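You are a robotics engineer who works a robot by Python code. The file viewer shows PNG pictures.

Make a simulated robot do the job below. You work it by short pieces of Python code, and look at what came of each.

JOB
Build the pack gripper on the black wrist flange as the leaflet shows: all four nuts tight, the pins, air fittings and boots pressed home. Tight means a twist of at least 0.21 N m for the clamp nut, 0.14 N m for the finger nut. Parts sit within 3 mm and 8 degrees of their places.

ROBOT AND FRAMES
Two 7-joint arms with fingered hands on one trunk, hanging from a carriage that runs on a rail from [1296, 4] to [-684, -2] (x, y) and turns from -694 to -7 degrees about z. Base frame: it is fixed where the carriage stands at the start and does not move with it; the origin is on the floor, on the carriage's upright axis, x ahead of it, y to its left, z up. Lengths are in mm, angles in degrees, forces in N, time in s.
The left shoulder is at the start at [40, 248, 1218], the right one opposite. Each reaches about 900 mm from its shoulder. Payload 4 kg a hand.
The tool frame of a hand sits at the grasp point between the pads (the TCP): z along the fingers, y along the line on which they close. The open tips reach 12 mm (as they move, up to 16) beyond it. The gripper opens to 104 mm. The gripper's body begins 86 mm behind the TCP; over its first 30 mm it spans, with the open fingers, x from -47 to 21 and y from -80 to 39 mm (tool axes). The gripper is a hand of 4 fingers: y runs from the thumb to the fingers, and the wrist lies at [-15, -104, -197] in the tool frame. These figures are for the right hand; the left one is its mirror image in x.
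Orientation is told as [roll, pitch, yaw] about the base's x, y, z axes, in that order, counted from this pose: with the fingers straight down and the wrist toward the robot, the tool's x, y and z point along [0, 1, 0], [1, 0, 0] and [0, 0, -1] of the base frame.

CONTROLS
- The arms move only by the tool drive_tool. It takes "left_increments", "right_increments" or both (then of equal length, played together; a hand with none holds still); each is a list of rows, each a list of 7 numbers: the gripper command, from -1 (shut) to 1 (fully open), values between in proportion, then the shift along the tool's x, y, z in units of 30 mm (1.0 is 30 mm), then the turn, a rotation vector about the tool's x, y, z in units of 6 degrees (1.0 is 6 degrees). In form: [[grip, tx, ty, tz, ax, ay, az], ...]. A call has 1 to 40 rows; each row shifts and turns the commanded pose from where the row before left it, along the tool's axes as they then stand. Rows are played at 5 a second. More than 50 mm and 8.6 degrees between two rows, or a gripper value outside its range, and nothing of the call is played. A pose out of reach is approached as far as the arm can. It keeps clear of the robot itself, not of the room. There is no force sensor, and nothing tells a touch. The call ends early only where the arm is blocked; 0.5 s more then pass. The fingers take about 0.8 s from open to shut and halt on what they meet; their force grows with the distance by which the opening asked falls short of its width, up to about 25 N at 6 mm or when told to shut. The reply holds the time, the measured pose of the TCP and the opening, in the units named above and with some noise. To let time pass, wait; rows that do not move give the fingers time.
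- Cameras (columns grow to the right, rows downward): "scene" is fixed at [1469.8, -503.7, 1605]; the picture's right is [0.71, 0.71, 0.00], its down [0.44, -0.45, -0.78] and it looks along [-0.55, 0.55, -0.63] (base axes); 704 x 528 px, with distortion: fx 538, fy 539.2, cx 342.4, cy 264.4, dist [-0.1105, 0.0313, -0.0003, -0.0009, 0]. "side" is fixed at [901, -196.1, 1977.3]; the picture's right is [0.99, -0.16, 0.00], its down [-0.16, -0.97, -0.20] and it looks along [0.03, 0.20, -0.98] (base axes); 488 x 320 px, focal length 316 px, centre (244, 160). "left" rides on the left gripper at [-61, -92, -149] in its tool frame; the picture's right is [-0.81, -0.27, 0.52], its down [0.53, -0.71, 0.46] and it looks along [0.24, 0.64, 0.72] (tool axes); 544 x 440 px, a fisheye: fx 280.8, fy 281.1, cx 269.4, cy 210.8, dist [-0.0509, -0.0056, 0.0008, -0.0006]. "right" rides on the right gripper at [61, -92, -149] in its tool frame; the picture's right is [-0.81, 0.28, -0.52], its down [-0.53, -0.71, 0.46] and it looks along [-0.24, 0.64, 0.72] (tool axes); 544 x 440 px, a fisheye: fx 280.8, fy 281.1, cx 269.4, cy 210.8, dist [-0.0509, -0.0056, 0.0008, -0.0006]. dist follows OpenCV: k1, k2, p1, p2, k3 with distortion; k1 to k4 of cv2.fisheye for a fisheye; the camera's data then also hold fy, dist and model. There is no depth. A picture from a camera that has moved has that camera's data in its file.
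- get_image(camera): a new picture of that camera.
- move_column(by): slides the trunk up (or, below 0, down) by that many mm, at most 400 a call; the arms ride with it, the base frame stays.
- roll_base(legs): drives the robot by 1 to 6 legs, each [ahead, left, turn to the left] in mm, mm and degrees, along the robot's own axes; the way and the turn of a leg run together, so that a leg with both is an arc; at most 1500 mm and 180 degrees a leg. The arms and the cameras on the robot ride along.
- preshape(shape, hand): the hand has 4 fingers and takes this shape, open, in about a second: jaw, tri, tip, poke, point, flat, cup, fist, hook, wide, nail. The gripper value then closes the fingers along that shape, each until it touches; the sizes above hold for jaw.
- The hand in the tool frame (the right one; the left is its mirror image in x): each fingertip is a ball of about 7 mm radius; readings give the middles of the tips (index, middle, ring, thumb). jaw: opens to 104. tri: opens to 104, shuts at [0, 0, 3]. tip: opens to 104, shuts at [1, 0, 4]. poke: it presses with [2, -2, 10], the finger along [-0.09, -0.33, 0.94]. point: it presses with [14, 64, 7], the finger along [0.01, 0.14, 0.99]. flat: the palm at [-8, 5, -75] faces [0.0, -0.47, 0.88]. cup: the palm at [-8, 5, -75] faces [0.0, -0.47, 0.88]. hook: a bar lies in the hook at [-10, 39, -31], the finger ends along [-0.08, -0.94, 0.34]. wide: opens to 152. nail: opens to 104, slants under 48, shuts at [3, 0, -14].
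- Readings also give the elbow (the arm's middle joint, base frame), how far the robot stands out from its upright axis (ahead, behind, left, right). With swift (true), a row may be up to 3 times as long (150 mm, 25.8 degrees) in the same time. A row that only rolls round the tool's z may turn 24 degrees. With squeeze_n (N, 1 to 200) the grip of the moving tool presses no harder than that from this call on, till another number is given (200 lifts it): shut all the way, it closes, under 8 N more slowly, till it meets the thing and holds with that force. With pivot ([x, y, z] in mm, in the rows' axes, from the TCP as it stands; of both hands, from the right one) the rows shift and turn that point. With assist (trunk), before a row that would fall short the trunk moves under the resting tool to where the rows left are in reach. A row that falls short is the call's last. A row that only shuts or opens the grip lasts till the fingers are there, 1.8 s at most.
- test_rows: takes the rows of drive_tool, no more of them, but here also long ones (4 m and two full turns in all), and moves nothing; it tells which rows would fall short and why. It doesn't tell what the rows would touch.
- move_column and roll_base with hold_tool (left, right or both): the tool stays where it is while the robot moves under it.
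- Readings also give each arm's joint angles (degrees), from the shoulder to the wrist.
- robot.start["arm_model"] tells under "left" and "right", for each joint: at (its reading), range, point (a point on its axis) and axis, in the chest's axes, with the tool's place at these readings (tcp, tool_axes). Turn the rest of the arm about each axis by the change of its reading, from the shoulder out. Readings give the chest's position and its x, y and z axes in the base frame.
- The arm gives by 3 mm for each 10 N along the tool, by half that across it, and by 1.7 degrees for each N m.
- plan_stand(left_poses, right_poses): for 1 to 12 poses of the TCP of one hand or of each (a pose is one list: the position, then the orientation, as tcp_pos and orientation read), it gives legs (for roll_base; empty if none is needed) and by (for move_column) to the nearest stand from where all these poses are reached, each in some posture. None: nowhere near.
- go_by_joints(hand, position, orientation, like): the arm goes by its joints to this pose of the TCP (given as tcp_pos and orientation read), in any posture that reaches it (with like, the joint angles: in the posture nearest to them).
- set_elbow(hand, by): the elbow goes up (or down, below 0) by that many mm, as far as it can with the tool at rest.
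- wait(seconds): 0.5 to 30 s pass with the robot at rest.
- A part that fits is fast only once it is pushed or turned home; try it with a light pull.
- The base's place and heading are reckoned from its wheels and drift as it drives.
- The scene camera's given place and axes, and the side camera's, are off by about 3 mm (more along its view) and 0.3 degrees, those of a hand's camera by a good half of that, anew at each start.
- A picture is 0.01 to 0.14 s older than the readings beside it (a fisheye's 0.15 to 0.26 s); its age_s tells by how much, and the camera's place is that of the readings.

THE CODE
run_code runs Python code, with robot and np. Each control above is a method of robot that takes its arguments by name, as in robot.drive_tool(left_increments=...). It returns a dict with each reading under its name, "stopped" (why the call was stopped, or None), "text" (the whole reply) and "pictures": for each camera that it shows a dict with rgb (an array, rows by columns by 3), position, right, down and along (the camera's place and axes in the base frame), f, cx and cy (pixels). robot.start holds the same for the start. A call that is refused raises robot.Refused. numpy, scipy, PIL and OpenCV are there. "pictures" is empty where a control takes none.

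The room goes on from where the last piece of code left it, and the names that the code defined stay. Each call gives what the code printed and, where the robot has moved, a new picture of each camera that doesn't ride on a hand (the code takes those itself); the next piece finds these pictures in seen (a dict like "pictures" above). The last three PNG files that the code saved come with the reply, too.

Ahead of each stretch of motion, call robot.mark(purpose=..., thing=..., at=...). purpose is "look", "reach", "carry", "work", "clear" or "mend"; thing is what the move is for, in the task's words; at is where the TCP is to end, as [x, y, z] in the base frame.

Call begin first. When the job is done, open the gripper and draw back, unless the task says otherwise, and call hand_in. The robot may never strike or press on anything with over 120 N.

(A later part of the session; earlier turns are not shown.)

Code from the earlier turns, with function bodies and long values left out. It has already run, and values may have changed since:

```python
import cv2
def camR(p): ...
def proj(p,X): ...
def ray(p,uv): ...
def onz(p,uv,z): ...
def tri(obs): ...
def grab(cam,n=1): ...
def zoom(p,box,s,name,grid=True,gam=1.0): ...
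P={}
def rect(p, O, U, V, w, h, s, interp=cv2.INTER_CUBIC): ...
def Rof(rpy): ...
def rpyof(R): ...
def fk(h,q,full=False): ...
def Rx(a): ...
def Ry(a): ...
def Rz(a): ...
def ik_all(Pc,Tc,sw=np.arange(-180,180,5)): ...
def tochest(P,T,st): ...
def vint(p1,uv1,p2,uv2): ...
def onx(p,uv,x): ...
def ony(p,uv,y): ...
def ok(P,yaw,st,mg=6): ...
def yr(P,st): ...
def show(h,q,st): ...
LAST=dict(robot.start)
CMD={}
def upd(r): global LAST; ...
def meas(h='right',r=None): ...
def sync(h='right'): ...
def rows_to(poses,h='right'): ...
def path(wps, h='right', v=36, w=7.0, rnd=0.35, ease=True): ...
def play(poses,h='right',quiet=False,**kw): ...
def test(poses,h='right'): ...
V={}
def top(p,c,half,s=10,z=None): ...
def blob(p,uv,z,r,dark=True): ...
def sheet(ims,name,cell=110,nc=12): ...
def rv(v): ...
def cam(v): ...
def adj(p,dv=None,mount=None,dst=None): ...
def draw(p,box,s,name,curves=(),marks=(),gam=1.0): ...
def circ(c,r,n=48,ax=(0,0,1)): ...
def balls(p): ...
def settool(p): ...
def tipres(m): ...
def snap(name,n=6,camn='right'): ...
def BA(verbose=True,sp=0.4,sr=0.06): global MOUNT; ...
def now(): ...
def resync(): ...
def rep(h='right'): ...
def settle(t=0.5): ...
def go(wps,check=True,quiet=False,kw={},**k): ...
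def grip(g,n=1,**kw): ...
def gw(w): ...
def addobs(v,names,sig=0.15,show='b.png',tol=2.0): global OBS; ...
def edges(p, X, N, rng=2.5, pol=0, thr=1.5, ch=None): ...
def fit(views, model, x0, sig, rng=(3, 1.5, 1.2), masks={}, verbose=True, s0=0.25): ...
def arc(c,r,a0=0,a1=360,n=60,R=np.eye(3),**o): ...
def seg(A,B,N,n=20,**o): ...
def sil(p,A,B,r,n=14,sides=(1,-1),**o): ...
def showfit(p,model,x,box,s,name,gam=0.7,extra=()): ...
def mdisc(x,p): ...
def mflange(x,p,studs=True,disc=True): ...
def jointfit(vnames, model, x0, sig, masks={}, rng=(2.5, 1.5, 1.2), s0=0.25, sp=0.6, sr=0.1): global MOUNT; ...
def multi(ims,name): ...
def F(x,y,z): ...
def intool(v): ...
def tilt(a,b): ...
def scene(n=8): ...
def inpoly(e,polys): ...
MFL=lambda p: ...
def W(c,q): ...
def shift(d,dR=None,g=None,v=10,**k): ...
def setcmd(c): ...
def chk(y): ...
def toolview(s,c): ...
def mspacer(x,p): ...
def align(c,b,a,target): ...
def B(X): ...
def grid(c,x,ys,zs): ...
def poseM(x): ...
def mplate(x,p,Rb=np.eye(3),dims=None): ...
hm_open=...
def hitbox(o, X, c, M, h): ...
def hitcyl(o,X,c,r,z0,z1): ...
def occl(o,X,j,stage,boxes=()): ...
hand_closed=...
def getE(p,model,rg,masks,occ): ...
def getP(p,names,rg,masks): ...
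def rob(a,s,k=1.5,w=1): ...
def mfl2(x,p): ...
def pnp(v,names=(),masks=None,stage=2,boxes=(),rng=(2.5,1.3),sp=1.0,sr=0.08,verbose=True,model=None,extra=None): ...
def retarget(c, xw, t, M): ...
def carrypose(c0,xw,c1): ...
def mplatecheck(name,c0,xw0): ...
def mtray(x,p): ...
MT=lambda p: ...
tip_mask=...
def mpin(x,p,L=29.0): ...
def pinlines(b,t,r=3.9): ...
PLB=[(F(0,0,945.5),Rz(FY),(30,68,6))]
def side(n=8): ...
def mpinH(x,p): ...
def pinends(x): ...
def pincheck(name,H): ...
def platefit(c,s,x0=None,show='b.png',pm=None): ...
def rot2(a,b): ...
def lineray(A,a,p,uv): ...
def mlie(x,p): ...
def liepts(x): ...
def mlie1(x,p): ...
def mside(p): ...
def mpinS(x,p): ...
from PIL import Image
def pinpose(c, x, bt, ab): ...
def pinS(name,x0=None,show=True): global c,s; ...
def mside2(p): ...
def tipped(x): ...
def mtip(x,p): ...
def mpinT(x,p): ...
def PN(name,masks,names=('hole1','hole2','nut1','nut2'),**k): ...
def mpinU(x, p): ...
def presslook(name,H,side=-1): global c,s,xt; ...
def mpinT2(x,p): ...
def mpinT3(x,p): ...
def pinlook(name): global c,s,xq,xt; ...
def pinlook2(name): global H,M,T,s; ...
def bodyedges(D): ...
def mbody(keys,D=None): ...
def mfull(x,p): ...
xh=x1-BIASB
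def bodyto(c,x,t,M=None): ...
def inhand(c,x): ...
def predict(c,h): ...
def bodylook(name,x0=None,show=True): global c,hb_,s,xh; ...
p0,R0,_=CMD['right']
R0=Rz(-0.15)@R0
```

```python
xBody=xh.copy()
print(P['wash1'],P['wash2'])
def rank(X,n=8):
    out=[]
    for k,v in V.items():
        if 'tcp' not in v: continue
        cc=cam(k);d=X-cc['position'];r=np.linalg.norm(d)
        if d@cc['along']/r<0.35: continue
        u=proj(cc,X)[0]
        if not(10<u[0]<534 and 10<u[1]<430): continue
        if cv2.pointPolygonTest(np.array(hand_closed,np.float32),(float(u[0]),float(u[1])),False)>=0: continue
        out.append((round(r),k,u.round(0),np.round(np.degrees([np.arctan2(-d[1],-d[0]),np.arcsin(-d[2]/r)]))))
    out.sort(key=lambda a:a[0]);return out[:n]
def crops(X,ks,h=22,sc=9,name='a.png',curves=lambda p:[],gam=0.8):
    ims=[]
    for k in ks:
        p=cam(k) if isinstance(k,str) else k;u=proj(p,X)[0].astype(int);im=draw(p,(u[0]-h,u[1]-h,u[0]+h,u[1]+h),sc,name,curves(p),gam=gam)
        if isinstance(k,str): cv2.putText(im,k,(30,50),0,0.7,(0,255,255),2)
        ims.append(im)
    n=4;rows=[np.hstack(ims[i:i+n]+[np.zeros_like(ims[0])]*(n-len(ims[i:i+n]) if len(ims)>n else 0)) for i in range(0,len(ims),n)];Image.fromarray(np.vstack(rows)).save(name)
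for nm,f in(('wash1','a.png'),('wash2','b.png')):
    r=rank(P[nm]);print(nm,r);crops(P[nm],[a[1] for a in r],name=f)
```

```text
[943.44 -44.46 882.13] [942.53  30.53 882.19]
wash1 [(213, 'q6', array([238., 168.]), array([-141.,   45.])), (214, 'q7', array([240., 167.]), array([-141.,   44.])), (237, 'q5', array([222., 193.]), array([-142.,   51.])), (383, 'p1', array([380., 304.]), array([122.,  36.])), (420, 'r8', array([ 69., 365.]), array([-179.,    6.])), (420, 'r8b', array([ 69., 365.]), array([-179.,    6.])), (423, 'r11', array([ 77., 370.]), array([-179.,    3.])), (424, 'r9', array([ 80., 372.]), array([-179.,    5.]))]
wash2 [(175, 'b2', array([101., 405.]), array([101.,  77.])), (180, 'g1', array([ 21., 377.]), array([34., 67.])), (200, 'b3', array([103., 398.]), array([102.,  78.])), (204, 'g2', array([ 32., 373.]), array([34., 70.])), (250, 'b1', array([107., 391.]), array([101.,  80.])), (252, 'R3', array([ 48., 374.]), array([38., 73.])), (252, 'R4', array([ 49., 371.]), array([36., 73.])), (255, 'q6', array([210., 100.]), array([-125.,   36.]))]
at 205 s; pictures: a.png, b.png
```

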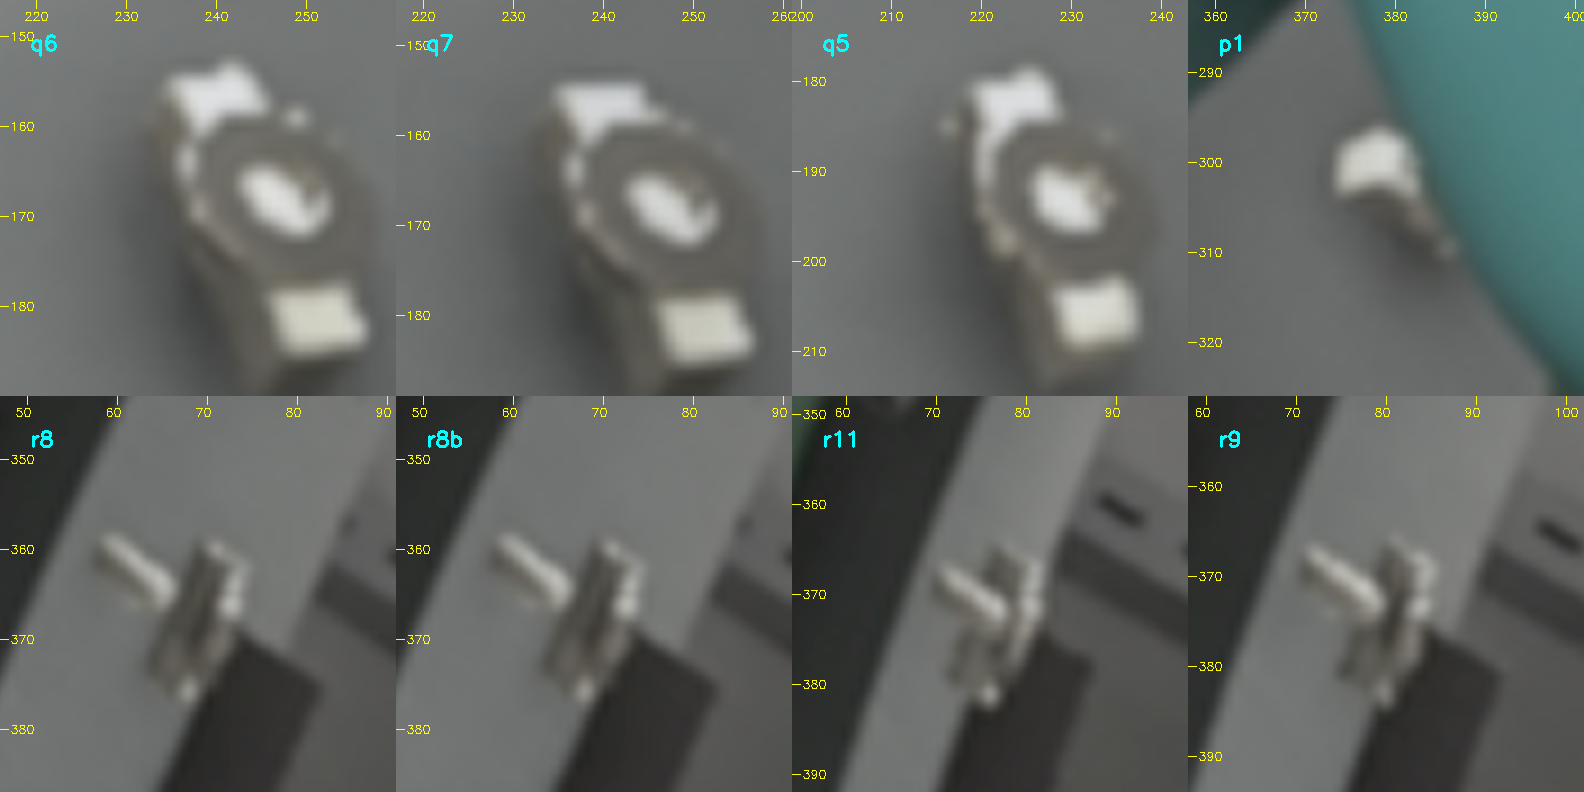

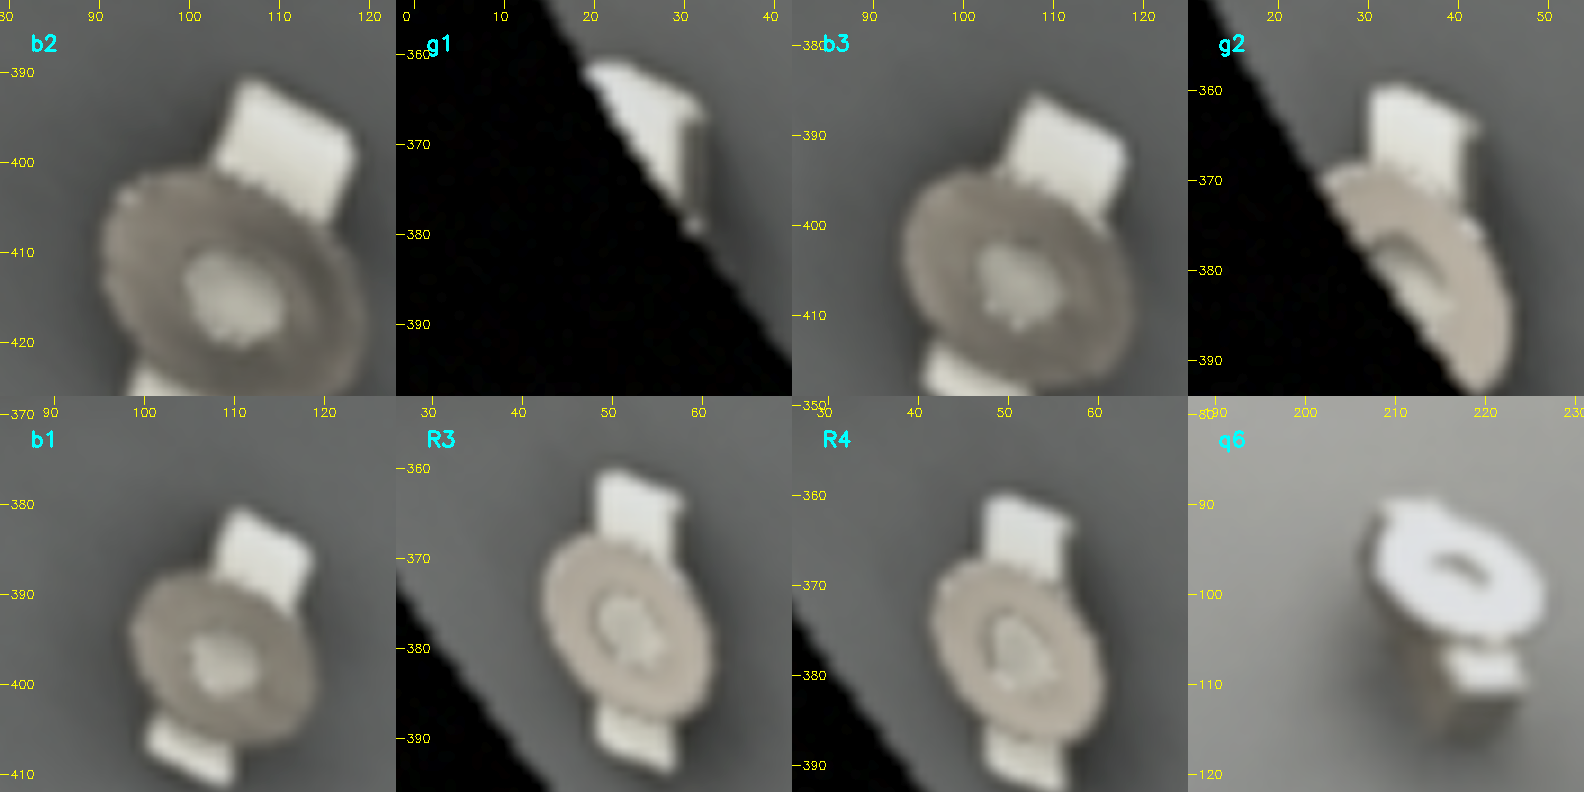

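```python
def mwash(x,p):
    # x: cx,cy,ztop,ro,ri,thick
    cc=np.array(x[:3]);v=p['position']-cc;az=np.degrees(np.arctan2(v[1],v[0]))
    return [arc(cc,x[3],az+100,az+260,24,thr=3),arc(cc-[0,0,x[5]],x[3],az-75,az+75,20,thr=3),arc(cc,x[4],az-70,az+70,12,thr=3),arc(cc-[0,0,x[5]],x[4],az+125,az+235,10,thr=3)]
def mrib(x,p):
    cx,cy,z,hw,hl=x[:5];L=lambda a,b:[cx+a,cy+b,z];o=dict(pol=-1,thr=6);out=[]
    for sy in(-1,1):
        out+=[seg(L(-hw+.8,sy*hl),L(hw-.8,sy*hl),[0,sy,0],8,**o)]+[seg(L(sx*hw,sy*10.5),L(sx*hw,sy*(hl-.8)),[sx,0,0],5,**o) for sx in(-1,1)]
    return out
vs=[cam(k) for k in('b2','b3','b1','R3','R4','q6')]
X0=tri([(vs[0],(105.3,415.4)),(vs[2],(108.7,397.3)),(vs[3],(52,378)),(vs[5],(217.5,98.3))]);print(X0)
xr2=fit(vs,mrib,[X0[0][0],X0[0][1],X0[0][2]-1,4,15],[2,2,2,1,2],rng=(3,2,1.2))
xw2=fit(vs,mwash,[*X0[0]+[0,0,0.5],9,3.4,1.6],[1,1,1,1,.5,.7],rng=(2,1.5,1.0))
crops(xw2[:3],vs,h=20,sc=10,name='a.png',curves=lambda p:[q[0] for q in mwash(xw2,p)]+[(q[0],(0,255,0)) for q in mrib(xr2,p)])
vs1=[cam(k) for k in('q6','q7','q5')]+[scene(20),cam('b8'),cam('b4')]
xr1=fit(vs1[:4],mrib,[xr2[0],xr2[1]-75,*xr2[2:]],[2,2,.05,.05,.05],rng=(3,2,1.2))
xw1=fit(vs1[:4],mwash,[xr1[0],xr1[1],*xw2[2:]],[1,1,.05,.05,.05,.05],rng=(2,1.5,1.0))
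crops(xw1[:3],vs1,h=20,sc=10,name='b.png',curves=lambda p:[q[0] for q in mwash(xw1,p)]+[(q[0],(0,255,0)) for q in mrib(xr1,p)])
```

```text
(array([946.54,  27.37, 887.95]), [array([ 0.7, -1.4]), array([ 1. , -0.5]), array([-0.8,  1.9]), array([-0. ,  0.1])])
fit [946.17  27.39 886.24   4.05  14.47] sd [0.05 0.06 0.13 0.04 0.06] n [8, 5, 5, 8, 5, 5, 8, 5, 5, 8, 5, 5, 8, 5, 5, 8, 5, 5, 0, 1, 0, 0, 4, 5, 8, 5, 5, 8, 5, 5, 8, 5, 4, 8, 5, 5] med|r| [0.14, 0.19, 0.1, 0.19, 0.06, 0.16, 0.14, 0.2, 0.08, 0.14, 0.07, 0.13, 0.12, 0.11, 0.21, 0.09, 0.32, 0.08, None, 1.31, None, None, 1.13, 1.02, 0.05, 0.06, 0.2, 0.08, 0.05, 0.1, 0.26, 0.28, 0.09, 0.16, 0.11, 0.43]
fit [946.03  26.77 889.12   8.84   3.15   0.42] sd [0.04 0.05 0.16 0.05 0.06 0.25] n [23, 20, 12, 7, 24, 18, 12, 9, 22, 19, 12, 10, 7, 8, 6, 2, 24, 19, 10, 6, 19, 20, 1, 10] med|r| [0.13, 0.23, 0.17, 0.35, 0.25, 0.27, 0.13, 0.49, 0.24, 0.17, 0.3, 0.39, 0.22, 0.62, 0.2, 0.32, 0.23, 0.22, 0.24, 0.9, 0.11, 0.33, 0.11, 0.27]
fit [946.55 -47.77 886.23   4.06  14.43] sd [0.1  0.13 0.05 0.04 0.05] n [8, 5, 5, 8, 5, 5, 8, 0, 0, 0, 0, 0, 8, 5, 5, 8, 5, 5, 8, 5, 5, 8, 5, 5] med|r| [0.43, 0.09, 0.15, 0.95, 0.49, 0.15, 0.37, None, None, None, None, None, 0.48, 0.28, 0.2, 0.84, 0.29, 0.11, 0.29, 0.07, 0.18, 0.19, 0.02, 0.23]
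fit [945.93 -49.17 889.09   8.83   3.14   0.44] sd [0.09 0.08 0.05 0.04 0.04 0.05] n [24, 20, 12, 8, 5, 10, 2, 3, 24, 19, 12, 10, 24, 17, 12, 10] med|r| [0.2, 0.35, 0.12, 0.55, 0.58, 0.6, 0.83, 0.47, 0.35, 0.4, 0.14, 0.36, 0.38, 0.32, 0.1, 0.68]
at 205 s; pictures: a.png, b.png
```

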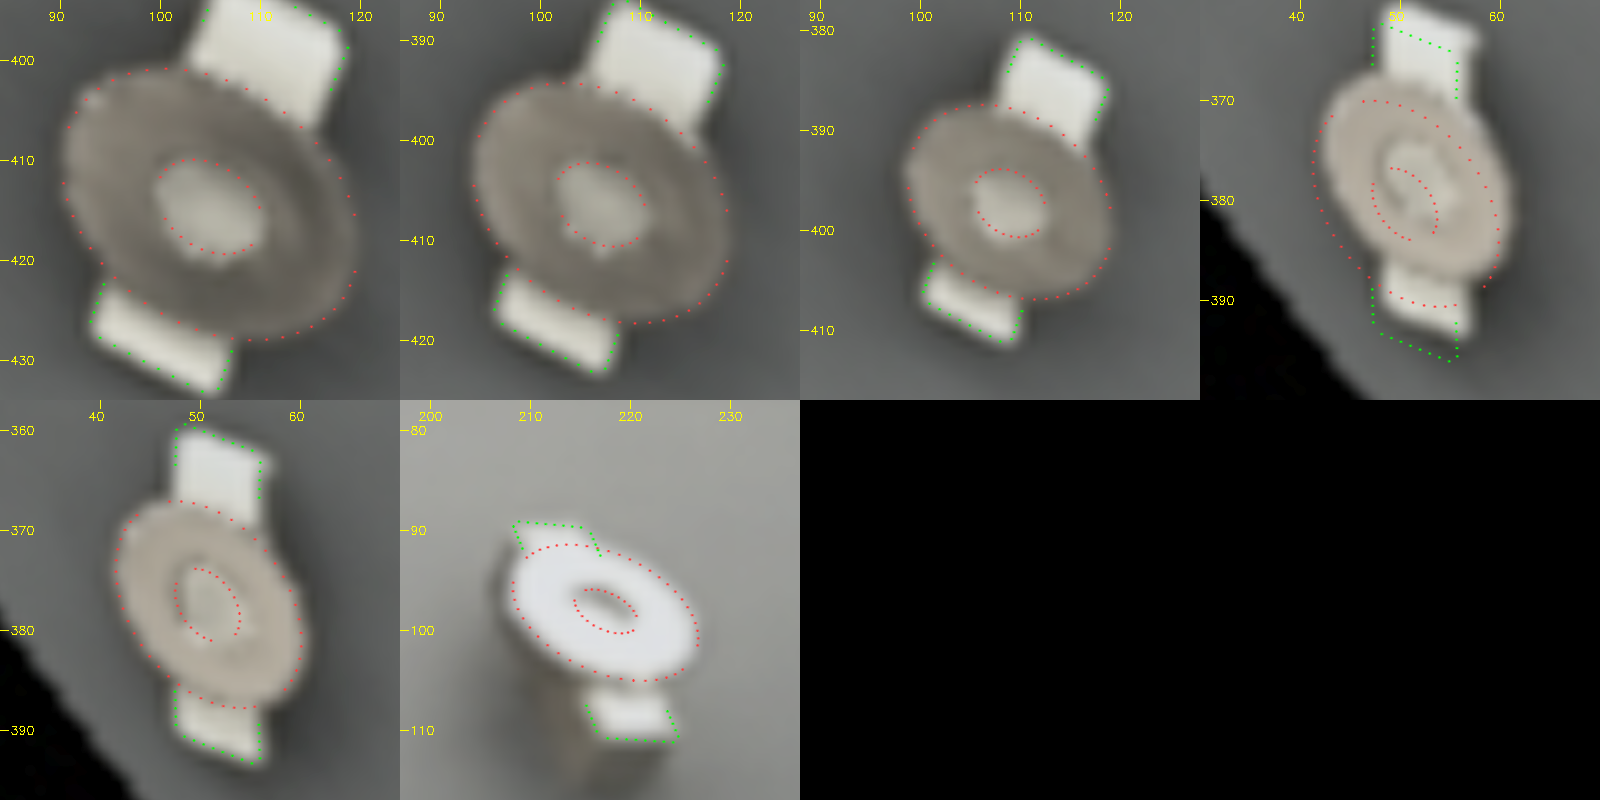

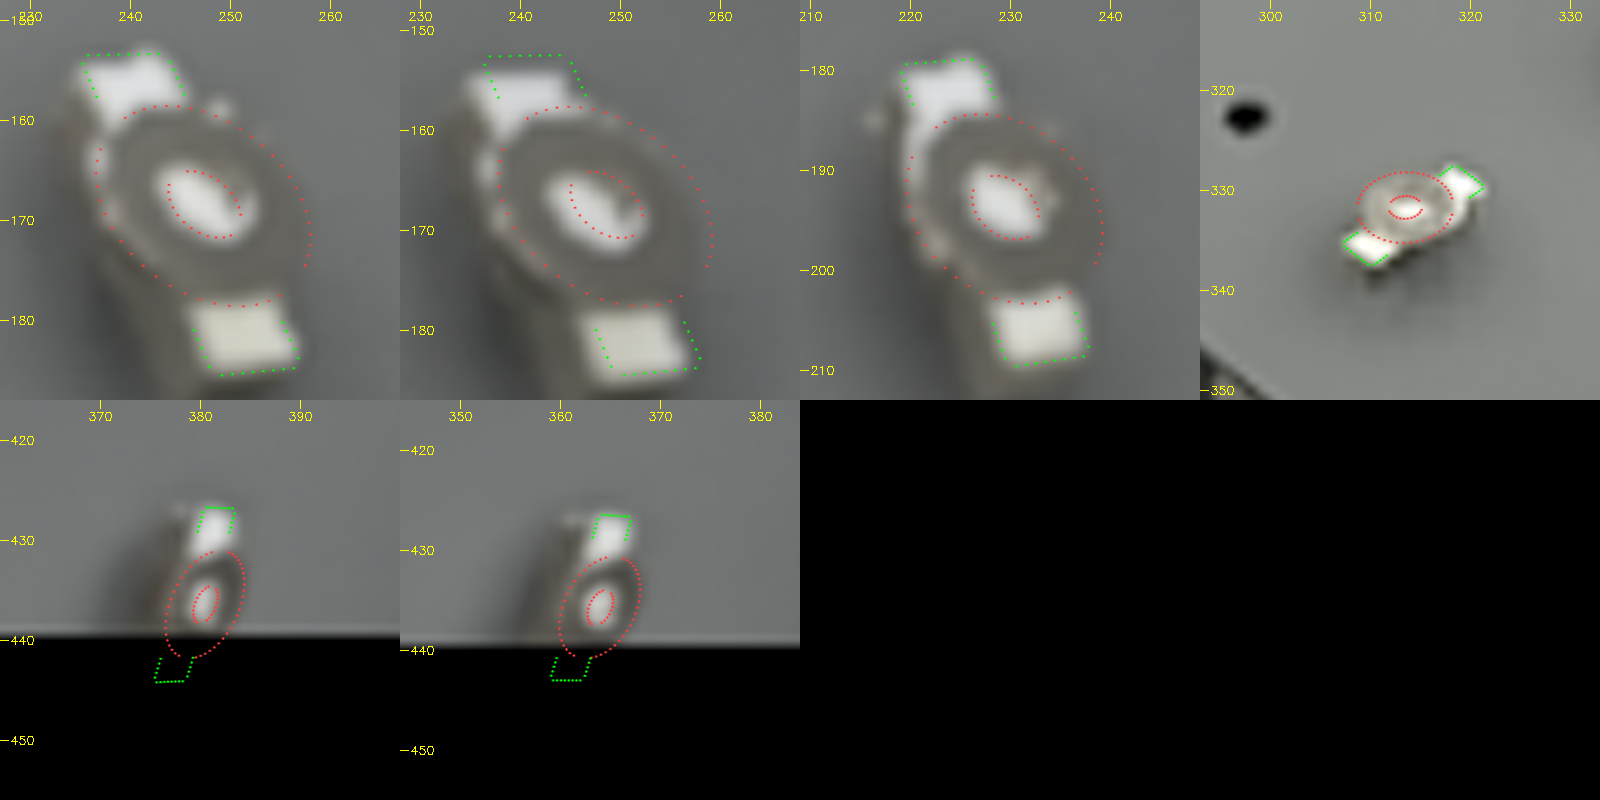

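```python
p0,R0,_=CMD['right'];R0z=Rof([0,0,0])
robot.mark(purpose='clear',thing='gripper body',at=[float(p0[0]),float(p0[1]),1040.])
play([(p0+[0,0,1],R0,gw(36)),(p0+[0,0,1.5],R0,gw(44)),(p0+[0,0,8],R0,gw(45))],quiet=True)
WA2=np.array([946.1,27.2,887.7]);WA1=np.array([946.4,-47.9,887.7])
robot.mark(purpose='reach',thing='washer',at=[946.1,27.2,891.7])
go([(p0+[0,0,40],R0,gw(46)),(p0+[8,0,66],Rof([0,0,84]),gw(50)),(np.array([760,48,1040.]),Rof([0,0,58]),gw(70)),(np.array([935,28,955.]),Rof([0,0,5]),1),(np.array([946,27.2,935.]),R0z,1)],v=30,quiet=True)
upd(robot.preshape(shape='tip',hand='right'));CMD['right'][2]=1.0
settle();snap('w1',8);s=scene(12);rep()
c=pnp('w1',['hole1','hole2','nut2','hole3','hole4','fing1_h1'],masks=[hm_open],boxes=PLB,extra=MT,model=lambda p:[])
Image.fromarray(V['w1']['rgb']).resize((1088,880),Image.LANCZOS).save('a.png')
crops(WA2,['w1',s],h=25,sc=14,name='b.png',curves=lambda p:[circ(WA2+[0,0,1.5],9,24),circ(WA2+[0,0,1.5],3.5,12),(circ(WA2-[0,0,1.5],9,24),(0,255,0))])
```

```text
t 211.7 tcp [948.11  27.8  937.16] rpy [0.24 0.05 0.23] err [2.11 0.6  2.16] [0.24 0.05 0.23] w 98.8 q [-19.5, 11.9, -15.8, 101.2, -28.8, -60.6, 67.3] Lelb [516.6, 364.6, 1287.8] chest z 1541.7
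  tips [[0.5, 58.1, 2.1], [-8.8, -4.1, -47.0], [-24.9, -7.1, -55.6], [0.3, -60.7, 1.1]]
w1 dv [ 1.29 -1.9  -0.81  0.   -0.13 -0.09] sd [0.09 0.11 0.12] edges 121 0.13 pts {'hole1': (-0.2, -0.6), 'hole2': (-0.1, -0.1), 'nut2': (-0.0, -0.1), 'hole3': (-0.1, 0.2), 'hole4': (0.6, 0.3), 'fing1_h1': (0.3, 0.1)} tcp [949.4   25.9  936.35] rpy [ 0.24 -0.08  0.14]
at 212 s; pictures: scene, side, a.png, b.png
```

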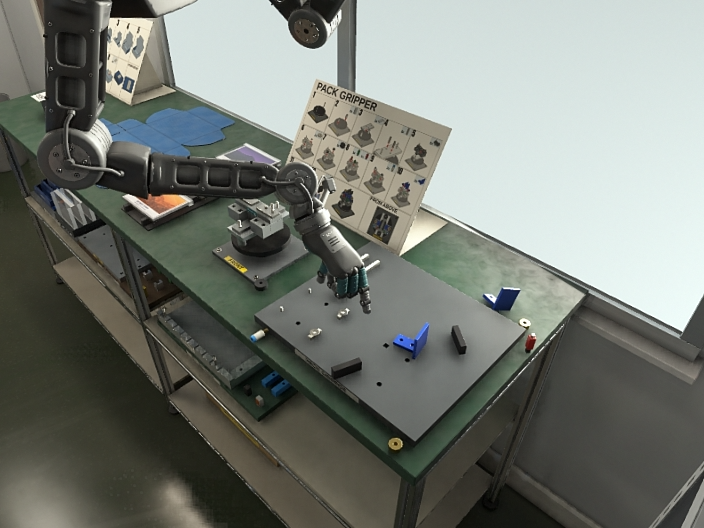

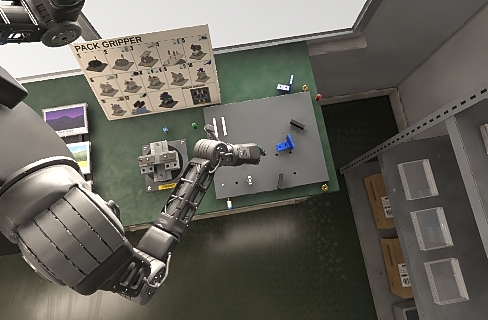

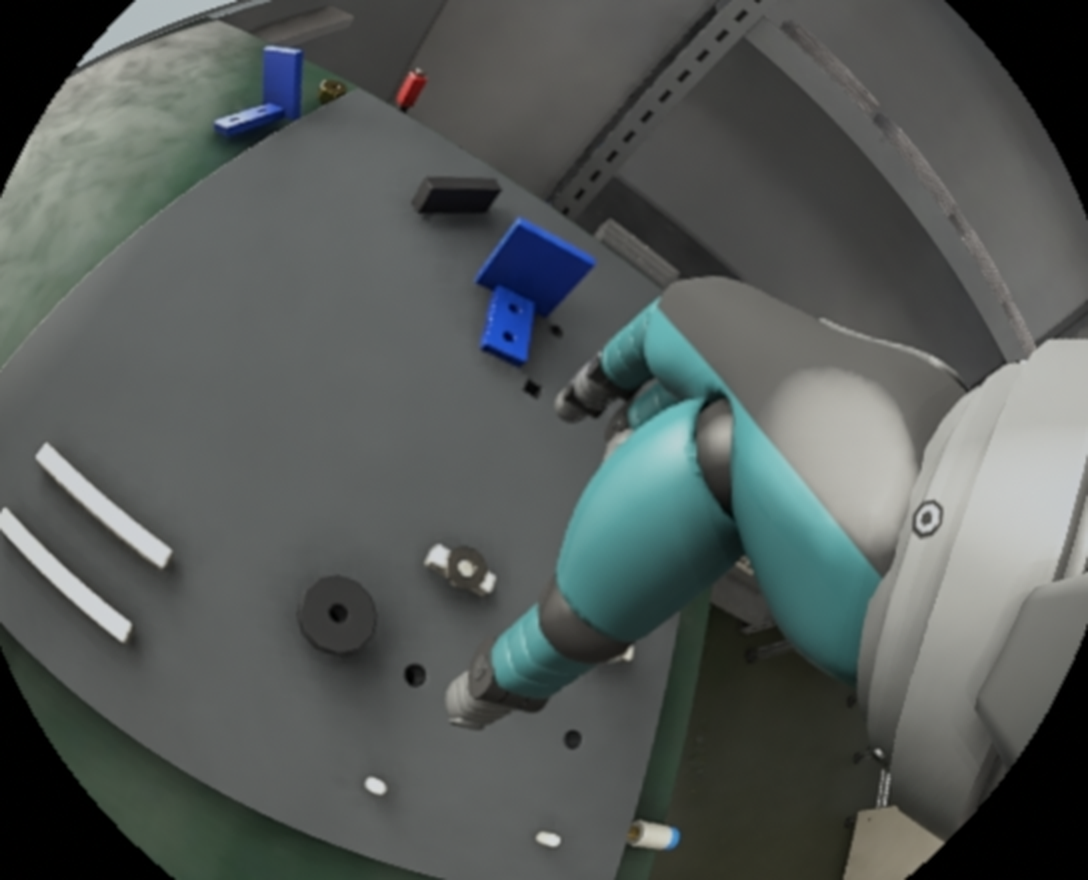

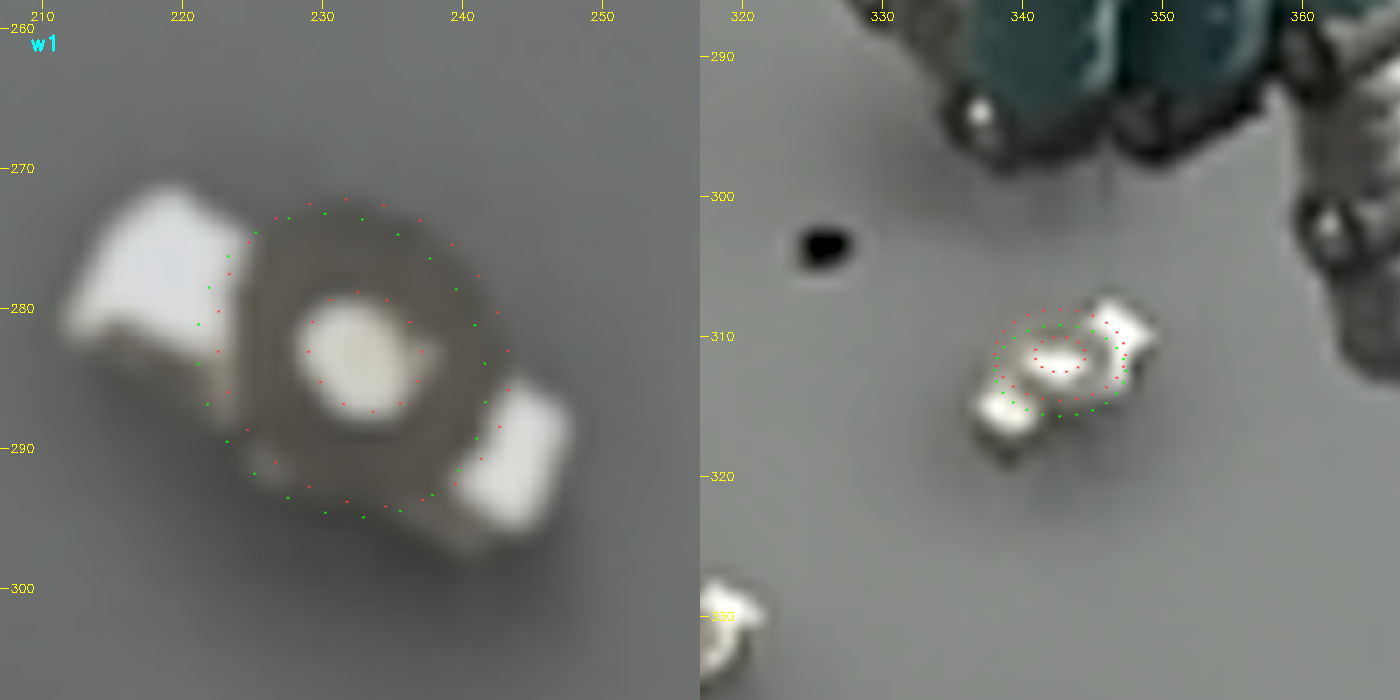

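```python
def mw2(x,p):
    cc=np.array(x[:3]);v=p['position']-cc;az=np.degrees(np.arctan2(v[1],v[0]))
    return [arc(cc,x[3],az+100,az+260,24,thr=3),arc(cc,x[4],az-70,az+70,12,thr=3)]
vs=[cam(k) for k in('b2','b3','b1','R4','q6','w1')]+[s]
xw2=fit(vs,mw2,[946.2,27.2,888,9,3.2],[1,1,1,.3,.3],rng=(1.5,1.0))
vs1=[cam(k) for k in('q6','q5')]+[s]
xw1=fit(vs1,mw2,[946.4,-47.9,*xw2[2:]],[1,1,.05,.05,.05],rng=(1.5,1.0))
setcmd(c);pin_pt=np.array([0.5,-0.4,3.5]);pg=np.array([xw2[0],xw2[1],891.2])-R0z@[pin_pt[0],pin_pt[1],0]
go([(pg+[0,0,22],R0z,gw(34)),(pg+[0,0,8],R0z,gw(28)),(pg+[0,0,0.7],R0z,gw(27))],v=10,quiet=True,kw=dict(squeeze_n=4));settle()
TL=['hole1','hole2','nut2','hole3','hole4','fing1_h1']
snap('w2',8);s=scene(12);c=pnp('w2',TL,masks=[tip_mask],boxes=PLB,extra=MT,model=lambda p:[]);tips=np.array(LAST['right_fingertips'])[[0,3]];print(tips,c['R'].T@(xw2[:3]-[0,0,0.8]-c['tcp']))
multi([draw(c,(215,215,315,315),8,'a.png',[q[0] for q in mw2(xw2,c)],marks=[W(c,q) for q in tips],gam=0.8),draw(s,(320,285,365,330),17,'a.png',[q[0] for q in mw2(xw2,s)],marks=[W(c,q) for q in tips],gam=0.7)],'a.png')
```

```text
fit [946.07  26.75 888.94   8.8    3.14] sd [0.05 0.1  0.19 0.08 0.1 ] n [22, 12, 23, 12, 22, 12, 23, 10, 19, 1, 24, 8, 17, 12] med|r| [0.05, 0.18, 0.21, 0.1, 0.2, 0.31, 0.22, 0.22, 0.19, 0.22, 0.25, 0.65, 0.53, 0.46]
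fit [946.16 -49.04 888.92   8.79   3.14] sd [0.12 0.1  0.05 0.05 0.05] n [24, 12, 24, 12, 24, 12] med|r| [0.2, 0.18, 0.32, 0.14, 0.23, 0.09]
w2 dv [ 0.81 -0.89 -1.26  0.02 -0.01 -0.13] sd [0.07 0.08 0.1 ] edges 102 0.11 pts {'hole1': (-0.1, -0.7), 'hole2': (-0.2, -0.1), 'nut2': (-0.0, -0.2), 'hole3': (-0.0, 0.4), 'hole4': (0.3, 0.3), 'fing1_h1': (0.3, 0.2)} tcp [946.71  25.77 891.44] rpy [-0.05 -0.34  0.02]
[[  0.6  20.    4. ]
 [ -0.2 -22.    2.3]] [ 0.99 -0.66  3.3 ]
at 214 s; pictures: scene, side, a.png
```

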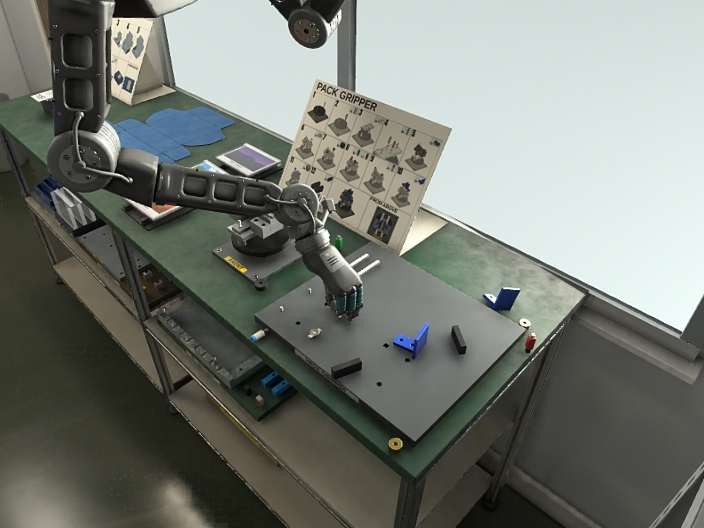

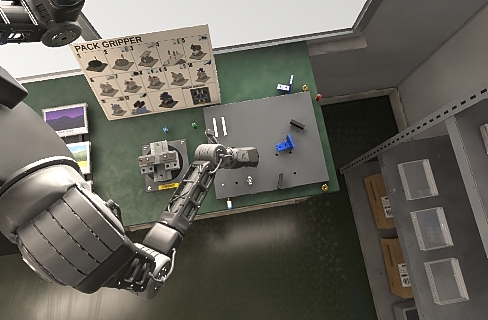

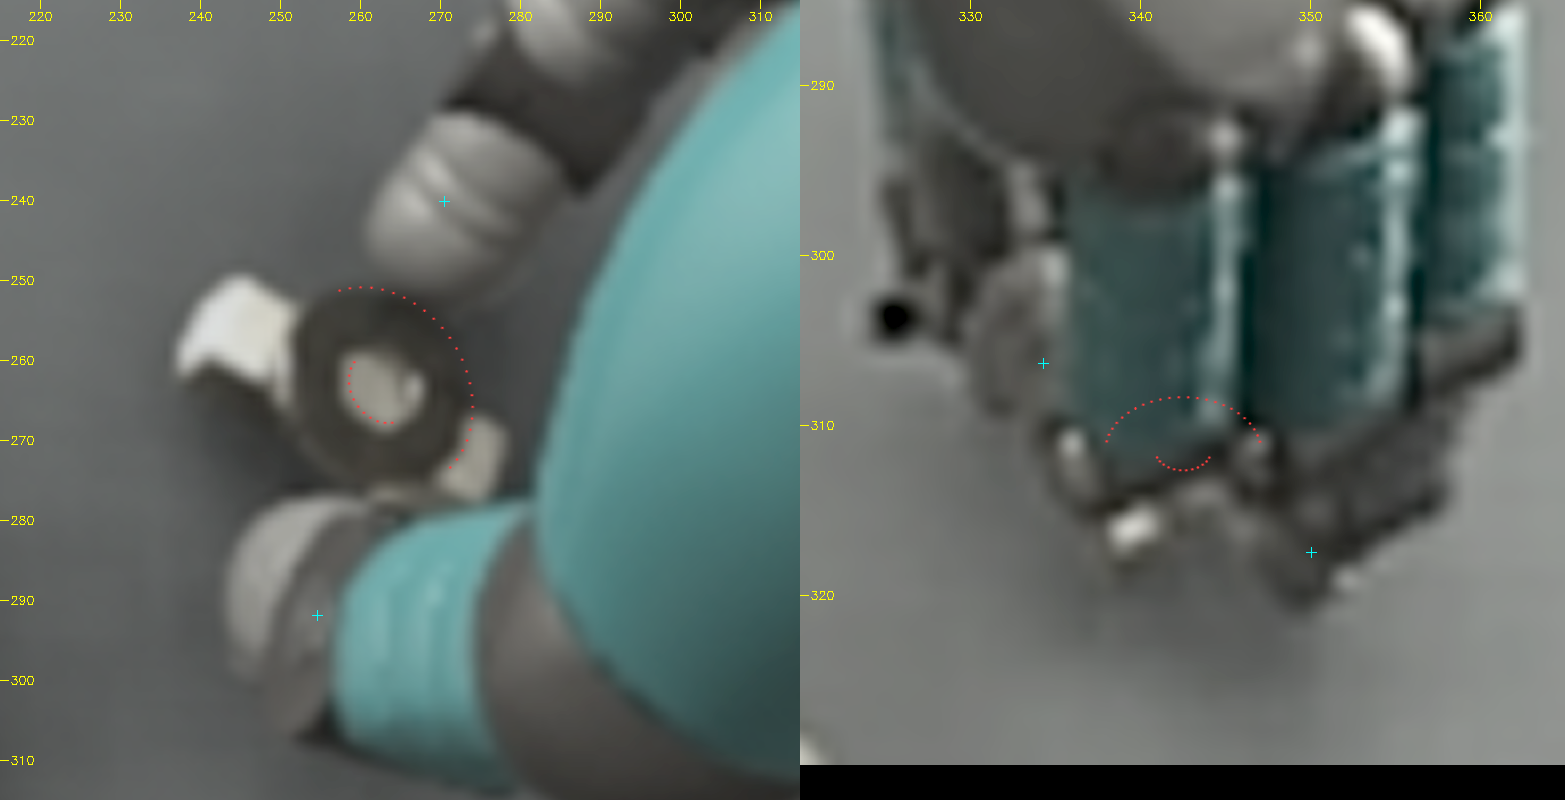

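```python
robot.mark(purpose='carry',thing='washer',at=[float(v) for v in F(0,52.05,968)])
shift([0,0.5,-0.2],g=-1,kw=dict(squeeze_n=4));grip(-1,1,squeeze_n=4)
go([(CMD['right'][0]+[0,0,14],R0z,-1)],v=5,quiet=True);settle()
snap('w3',10);s=scene(12);c=pnp('w3',TL,masks=[tip_mask],boxes=PLB,extra=MT,model=lambda p:[]);tips=np.array(LAST['right_fingertips'])[[0,3]];print(tips)
wq=W(c,[0.5,-0.4,2.6])
multi([draw(c,(235,235,295,295),13,'a.png',[circ(wq,9,30),circ(wq,3.2,14)],marks=[W(c,q) for q in tips],gam=0.7),draw(s,(320,285,365,330),17,'a.png',[circ(wq,9,30)],marks=[W(c,q) for q in tips],gam=0.7)],'a.png')
```

```text
w3 dv [ 1.02 -1.08 -0.08 -0.04 -0.05 -0.15] sd [0.08 0.09 0.11] edges 103 0.09 pts {'hole1': (-0.2, -0.7), 'hole2': (-0.3, -0.0), 'nut2': (-0.1, -0.2), 'hole3': (0.2, 0.7), 'hole4': (0.5, 0.6), 'fing1_h1': (0.2, 0.1)} tcp [946.55  26.4  905.65] rpy [-0.06 -0.36  0.06]
[[ 2.1  4.7  4.6]
 [-0.1 -6.5  2.8]]
at 217 s; pictures: scene, side, a.png
```

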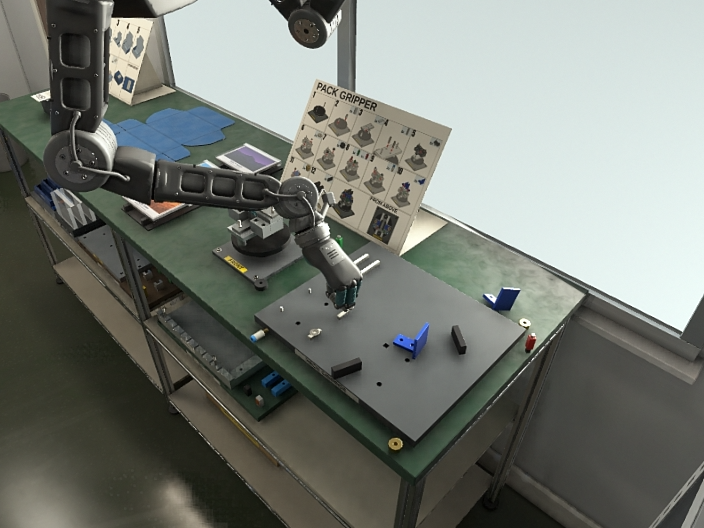

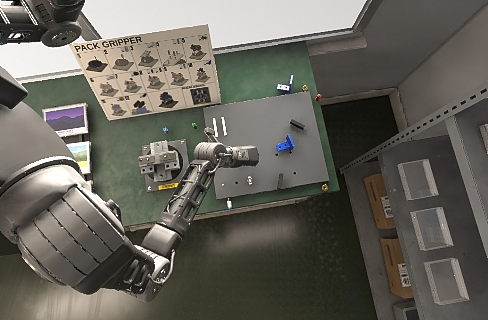

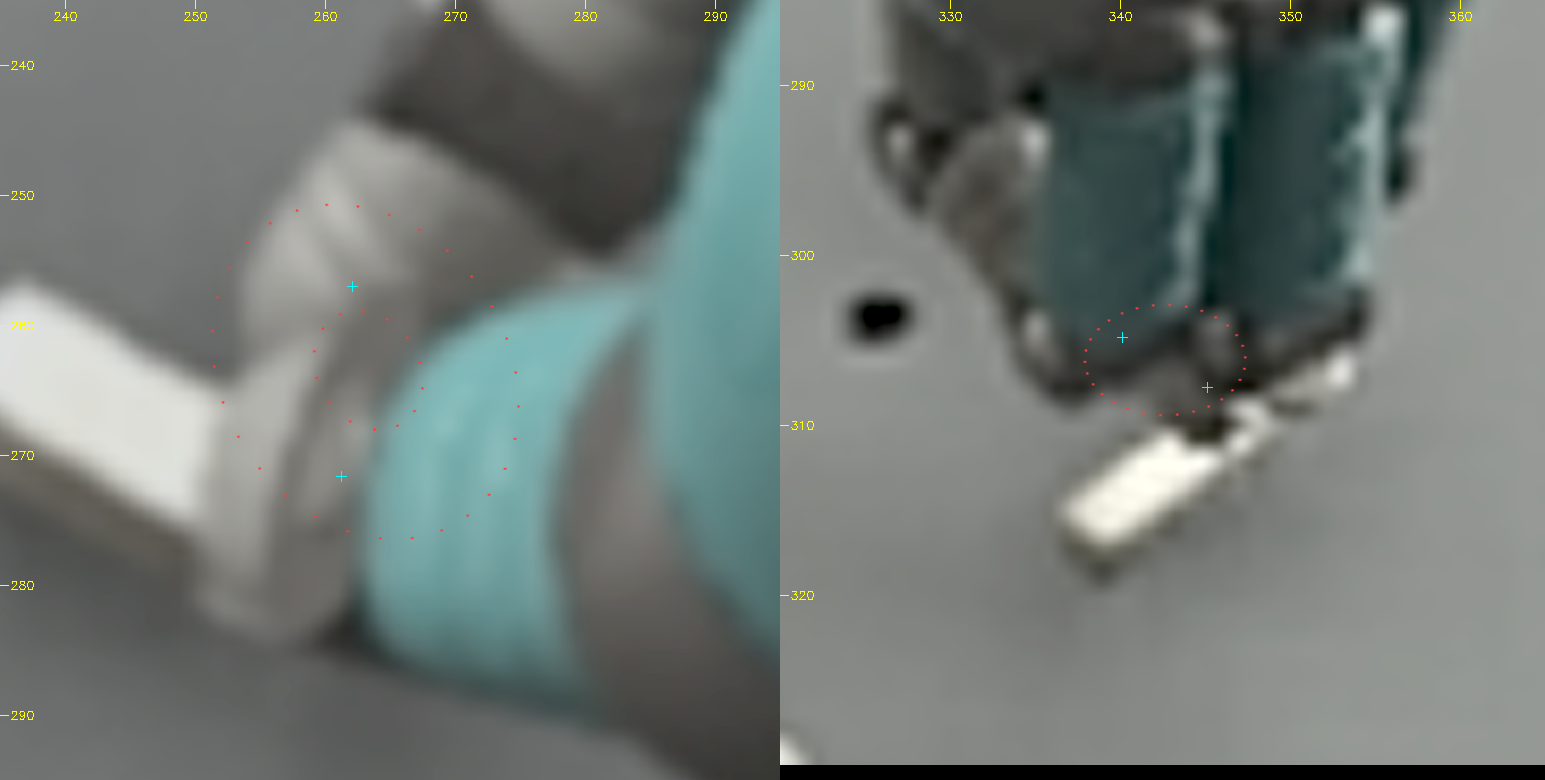

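```python
Image.fromarray(V['w3']['rgb']).resize((1088,880),Image.LANCZOS).save('a.png')
s=scene(30);sd_=side(30);zoom(s,(325,290,375,330),20,'b.png',gam=1.0)
u2=proj(sd_,xw2[:3])[0].astype(int);draw(sd_,(u2[0]-30,u2[1]-25,u2[0]+30,u2[1]+25),16,'c.png',[circ(xw2[:3],9,20)]);print(onz(s,(350.5,308.3),880.5))
```

```text
[944.66  50.43 880.5 ]
at 217 s; pictures: a.png, b.png, c.png
```

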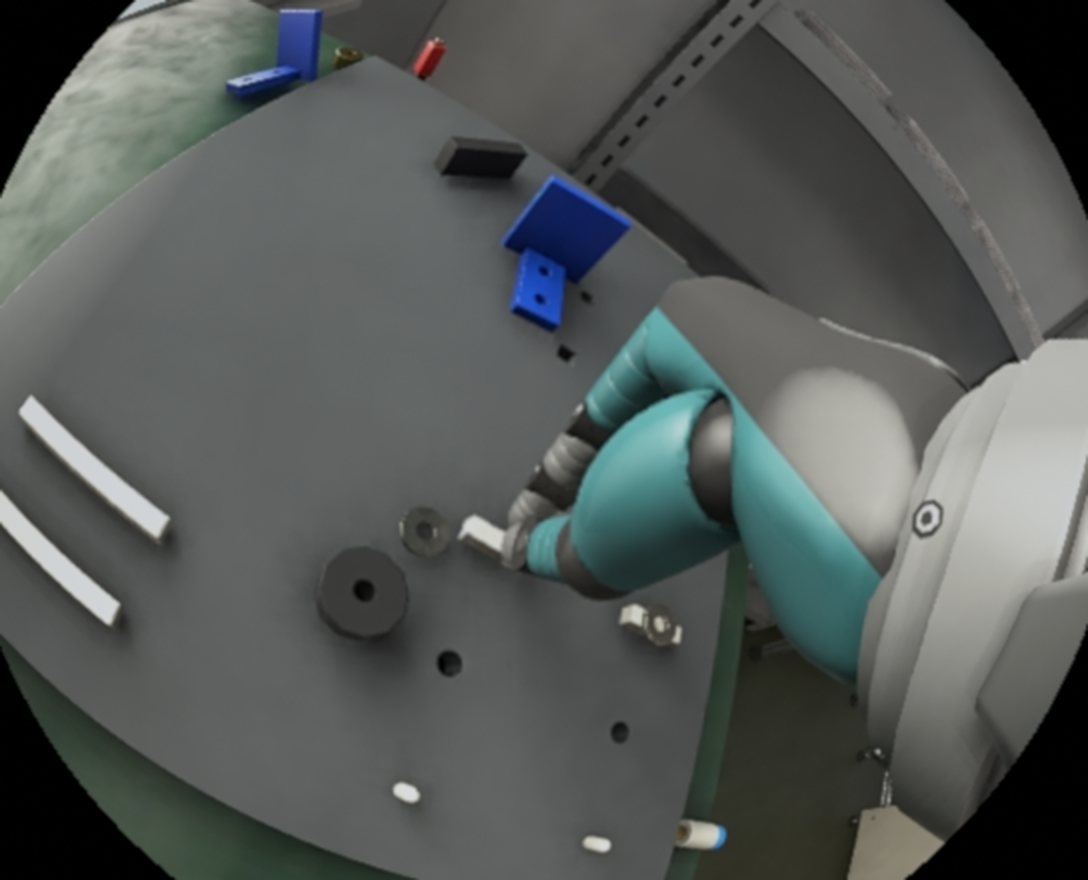

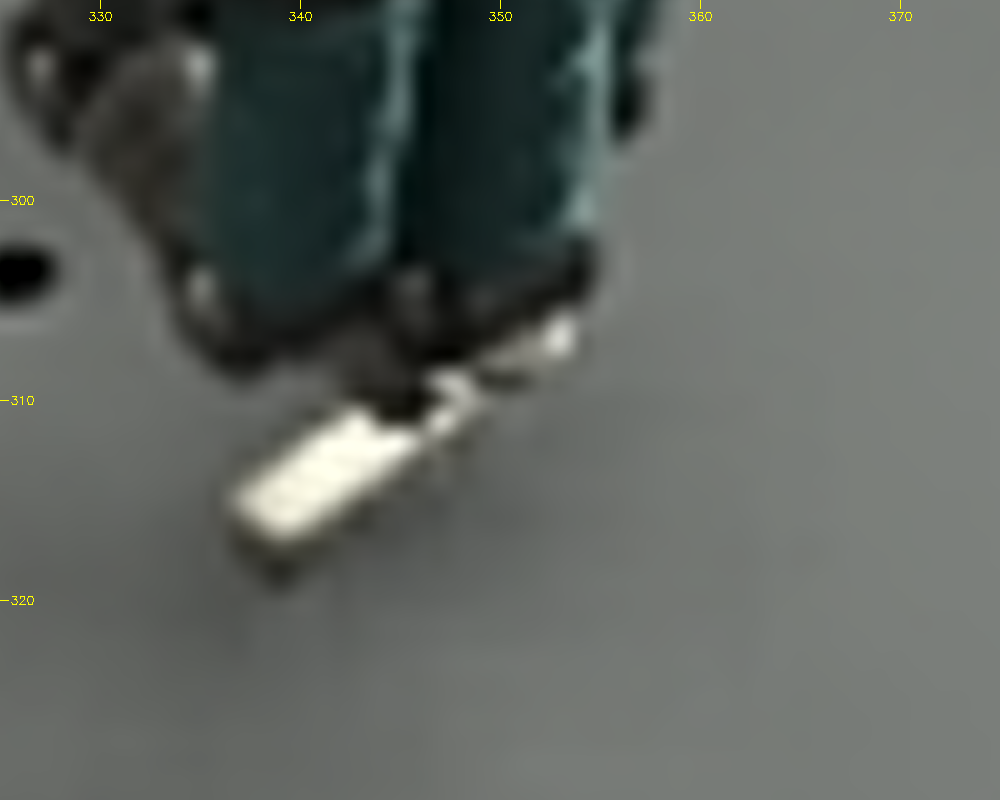

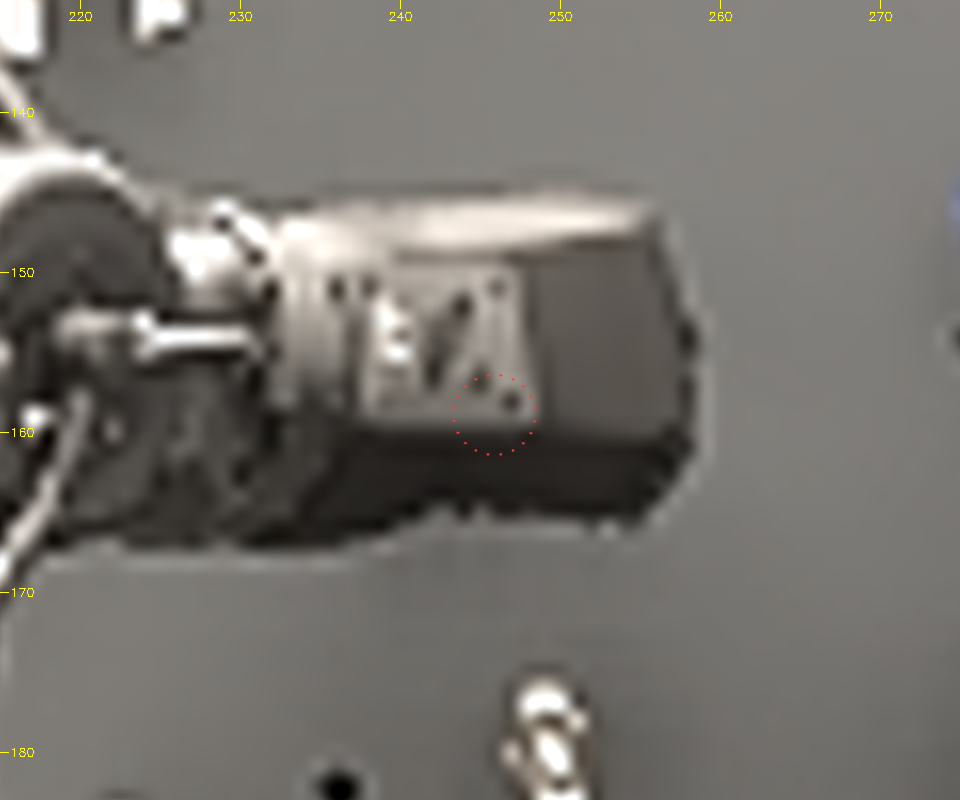

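```python
w0=onz(c,(212.3,265.8),880.3);print(w0)
setcmd(c);R30=Rof([0,0,30])
robot.mark(purpose='mend',thing='washer',at=[float(w0[0]),float(w0[1]),872.])
go([(np.array([w0[0],w0[1],912.])-R30@[2.8,0,0],R30,1)],v=10,quiet=True)
upd(robot.preshape(shape='nail',hand='right'));CMD['right'][2]=1.0
settle();snap('w4',10);s=scene(20);sd_=side(10);c=pnp('w4',TL,masks=[hm_open],boxes=PLB,extra=MT,model=lambda p:[]);print(LAST['right_fingertips'])
crops(w0,['w3','w4',s],h=20,sc=14,name='a.png',curves=lambda p:[circ(w0,9,24),circ(w0,3.3,12),(circ(w0-[0,0,2],9,24),(0,255,0))],gam=0.7)
```

```text
[937.06  52.65 880.3 ]
w4 dv [ 1.45  0.12 -0.27 -0.07  0.05  0.01] sd [0.07 0.1  0.11] edges 113 0.11 pts {'hole1': (0.1, -0.4), 'hole2': (-0.2, -0.1), 'nut2': (0.2, -0.0)} tcp [938.41  50.86 911.73] rpy [-0.08  0.22 30.18]
[[0.2, 58.1, 2.8], [-9.1, -3.6, -46.3], [-24.4, -7.7, -55.3], [-0.1, -58.6, 2.1]]
at 228 s; pictures: scene, side, a.png
```

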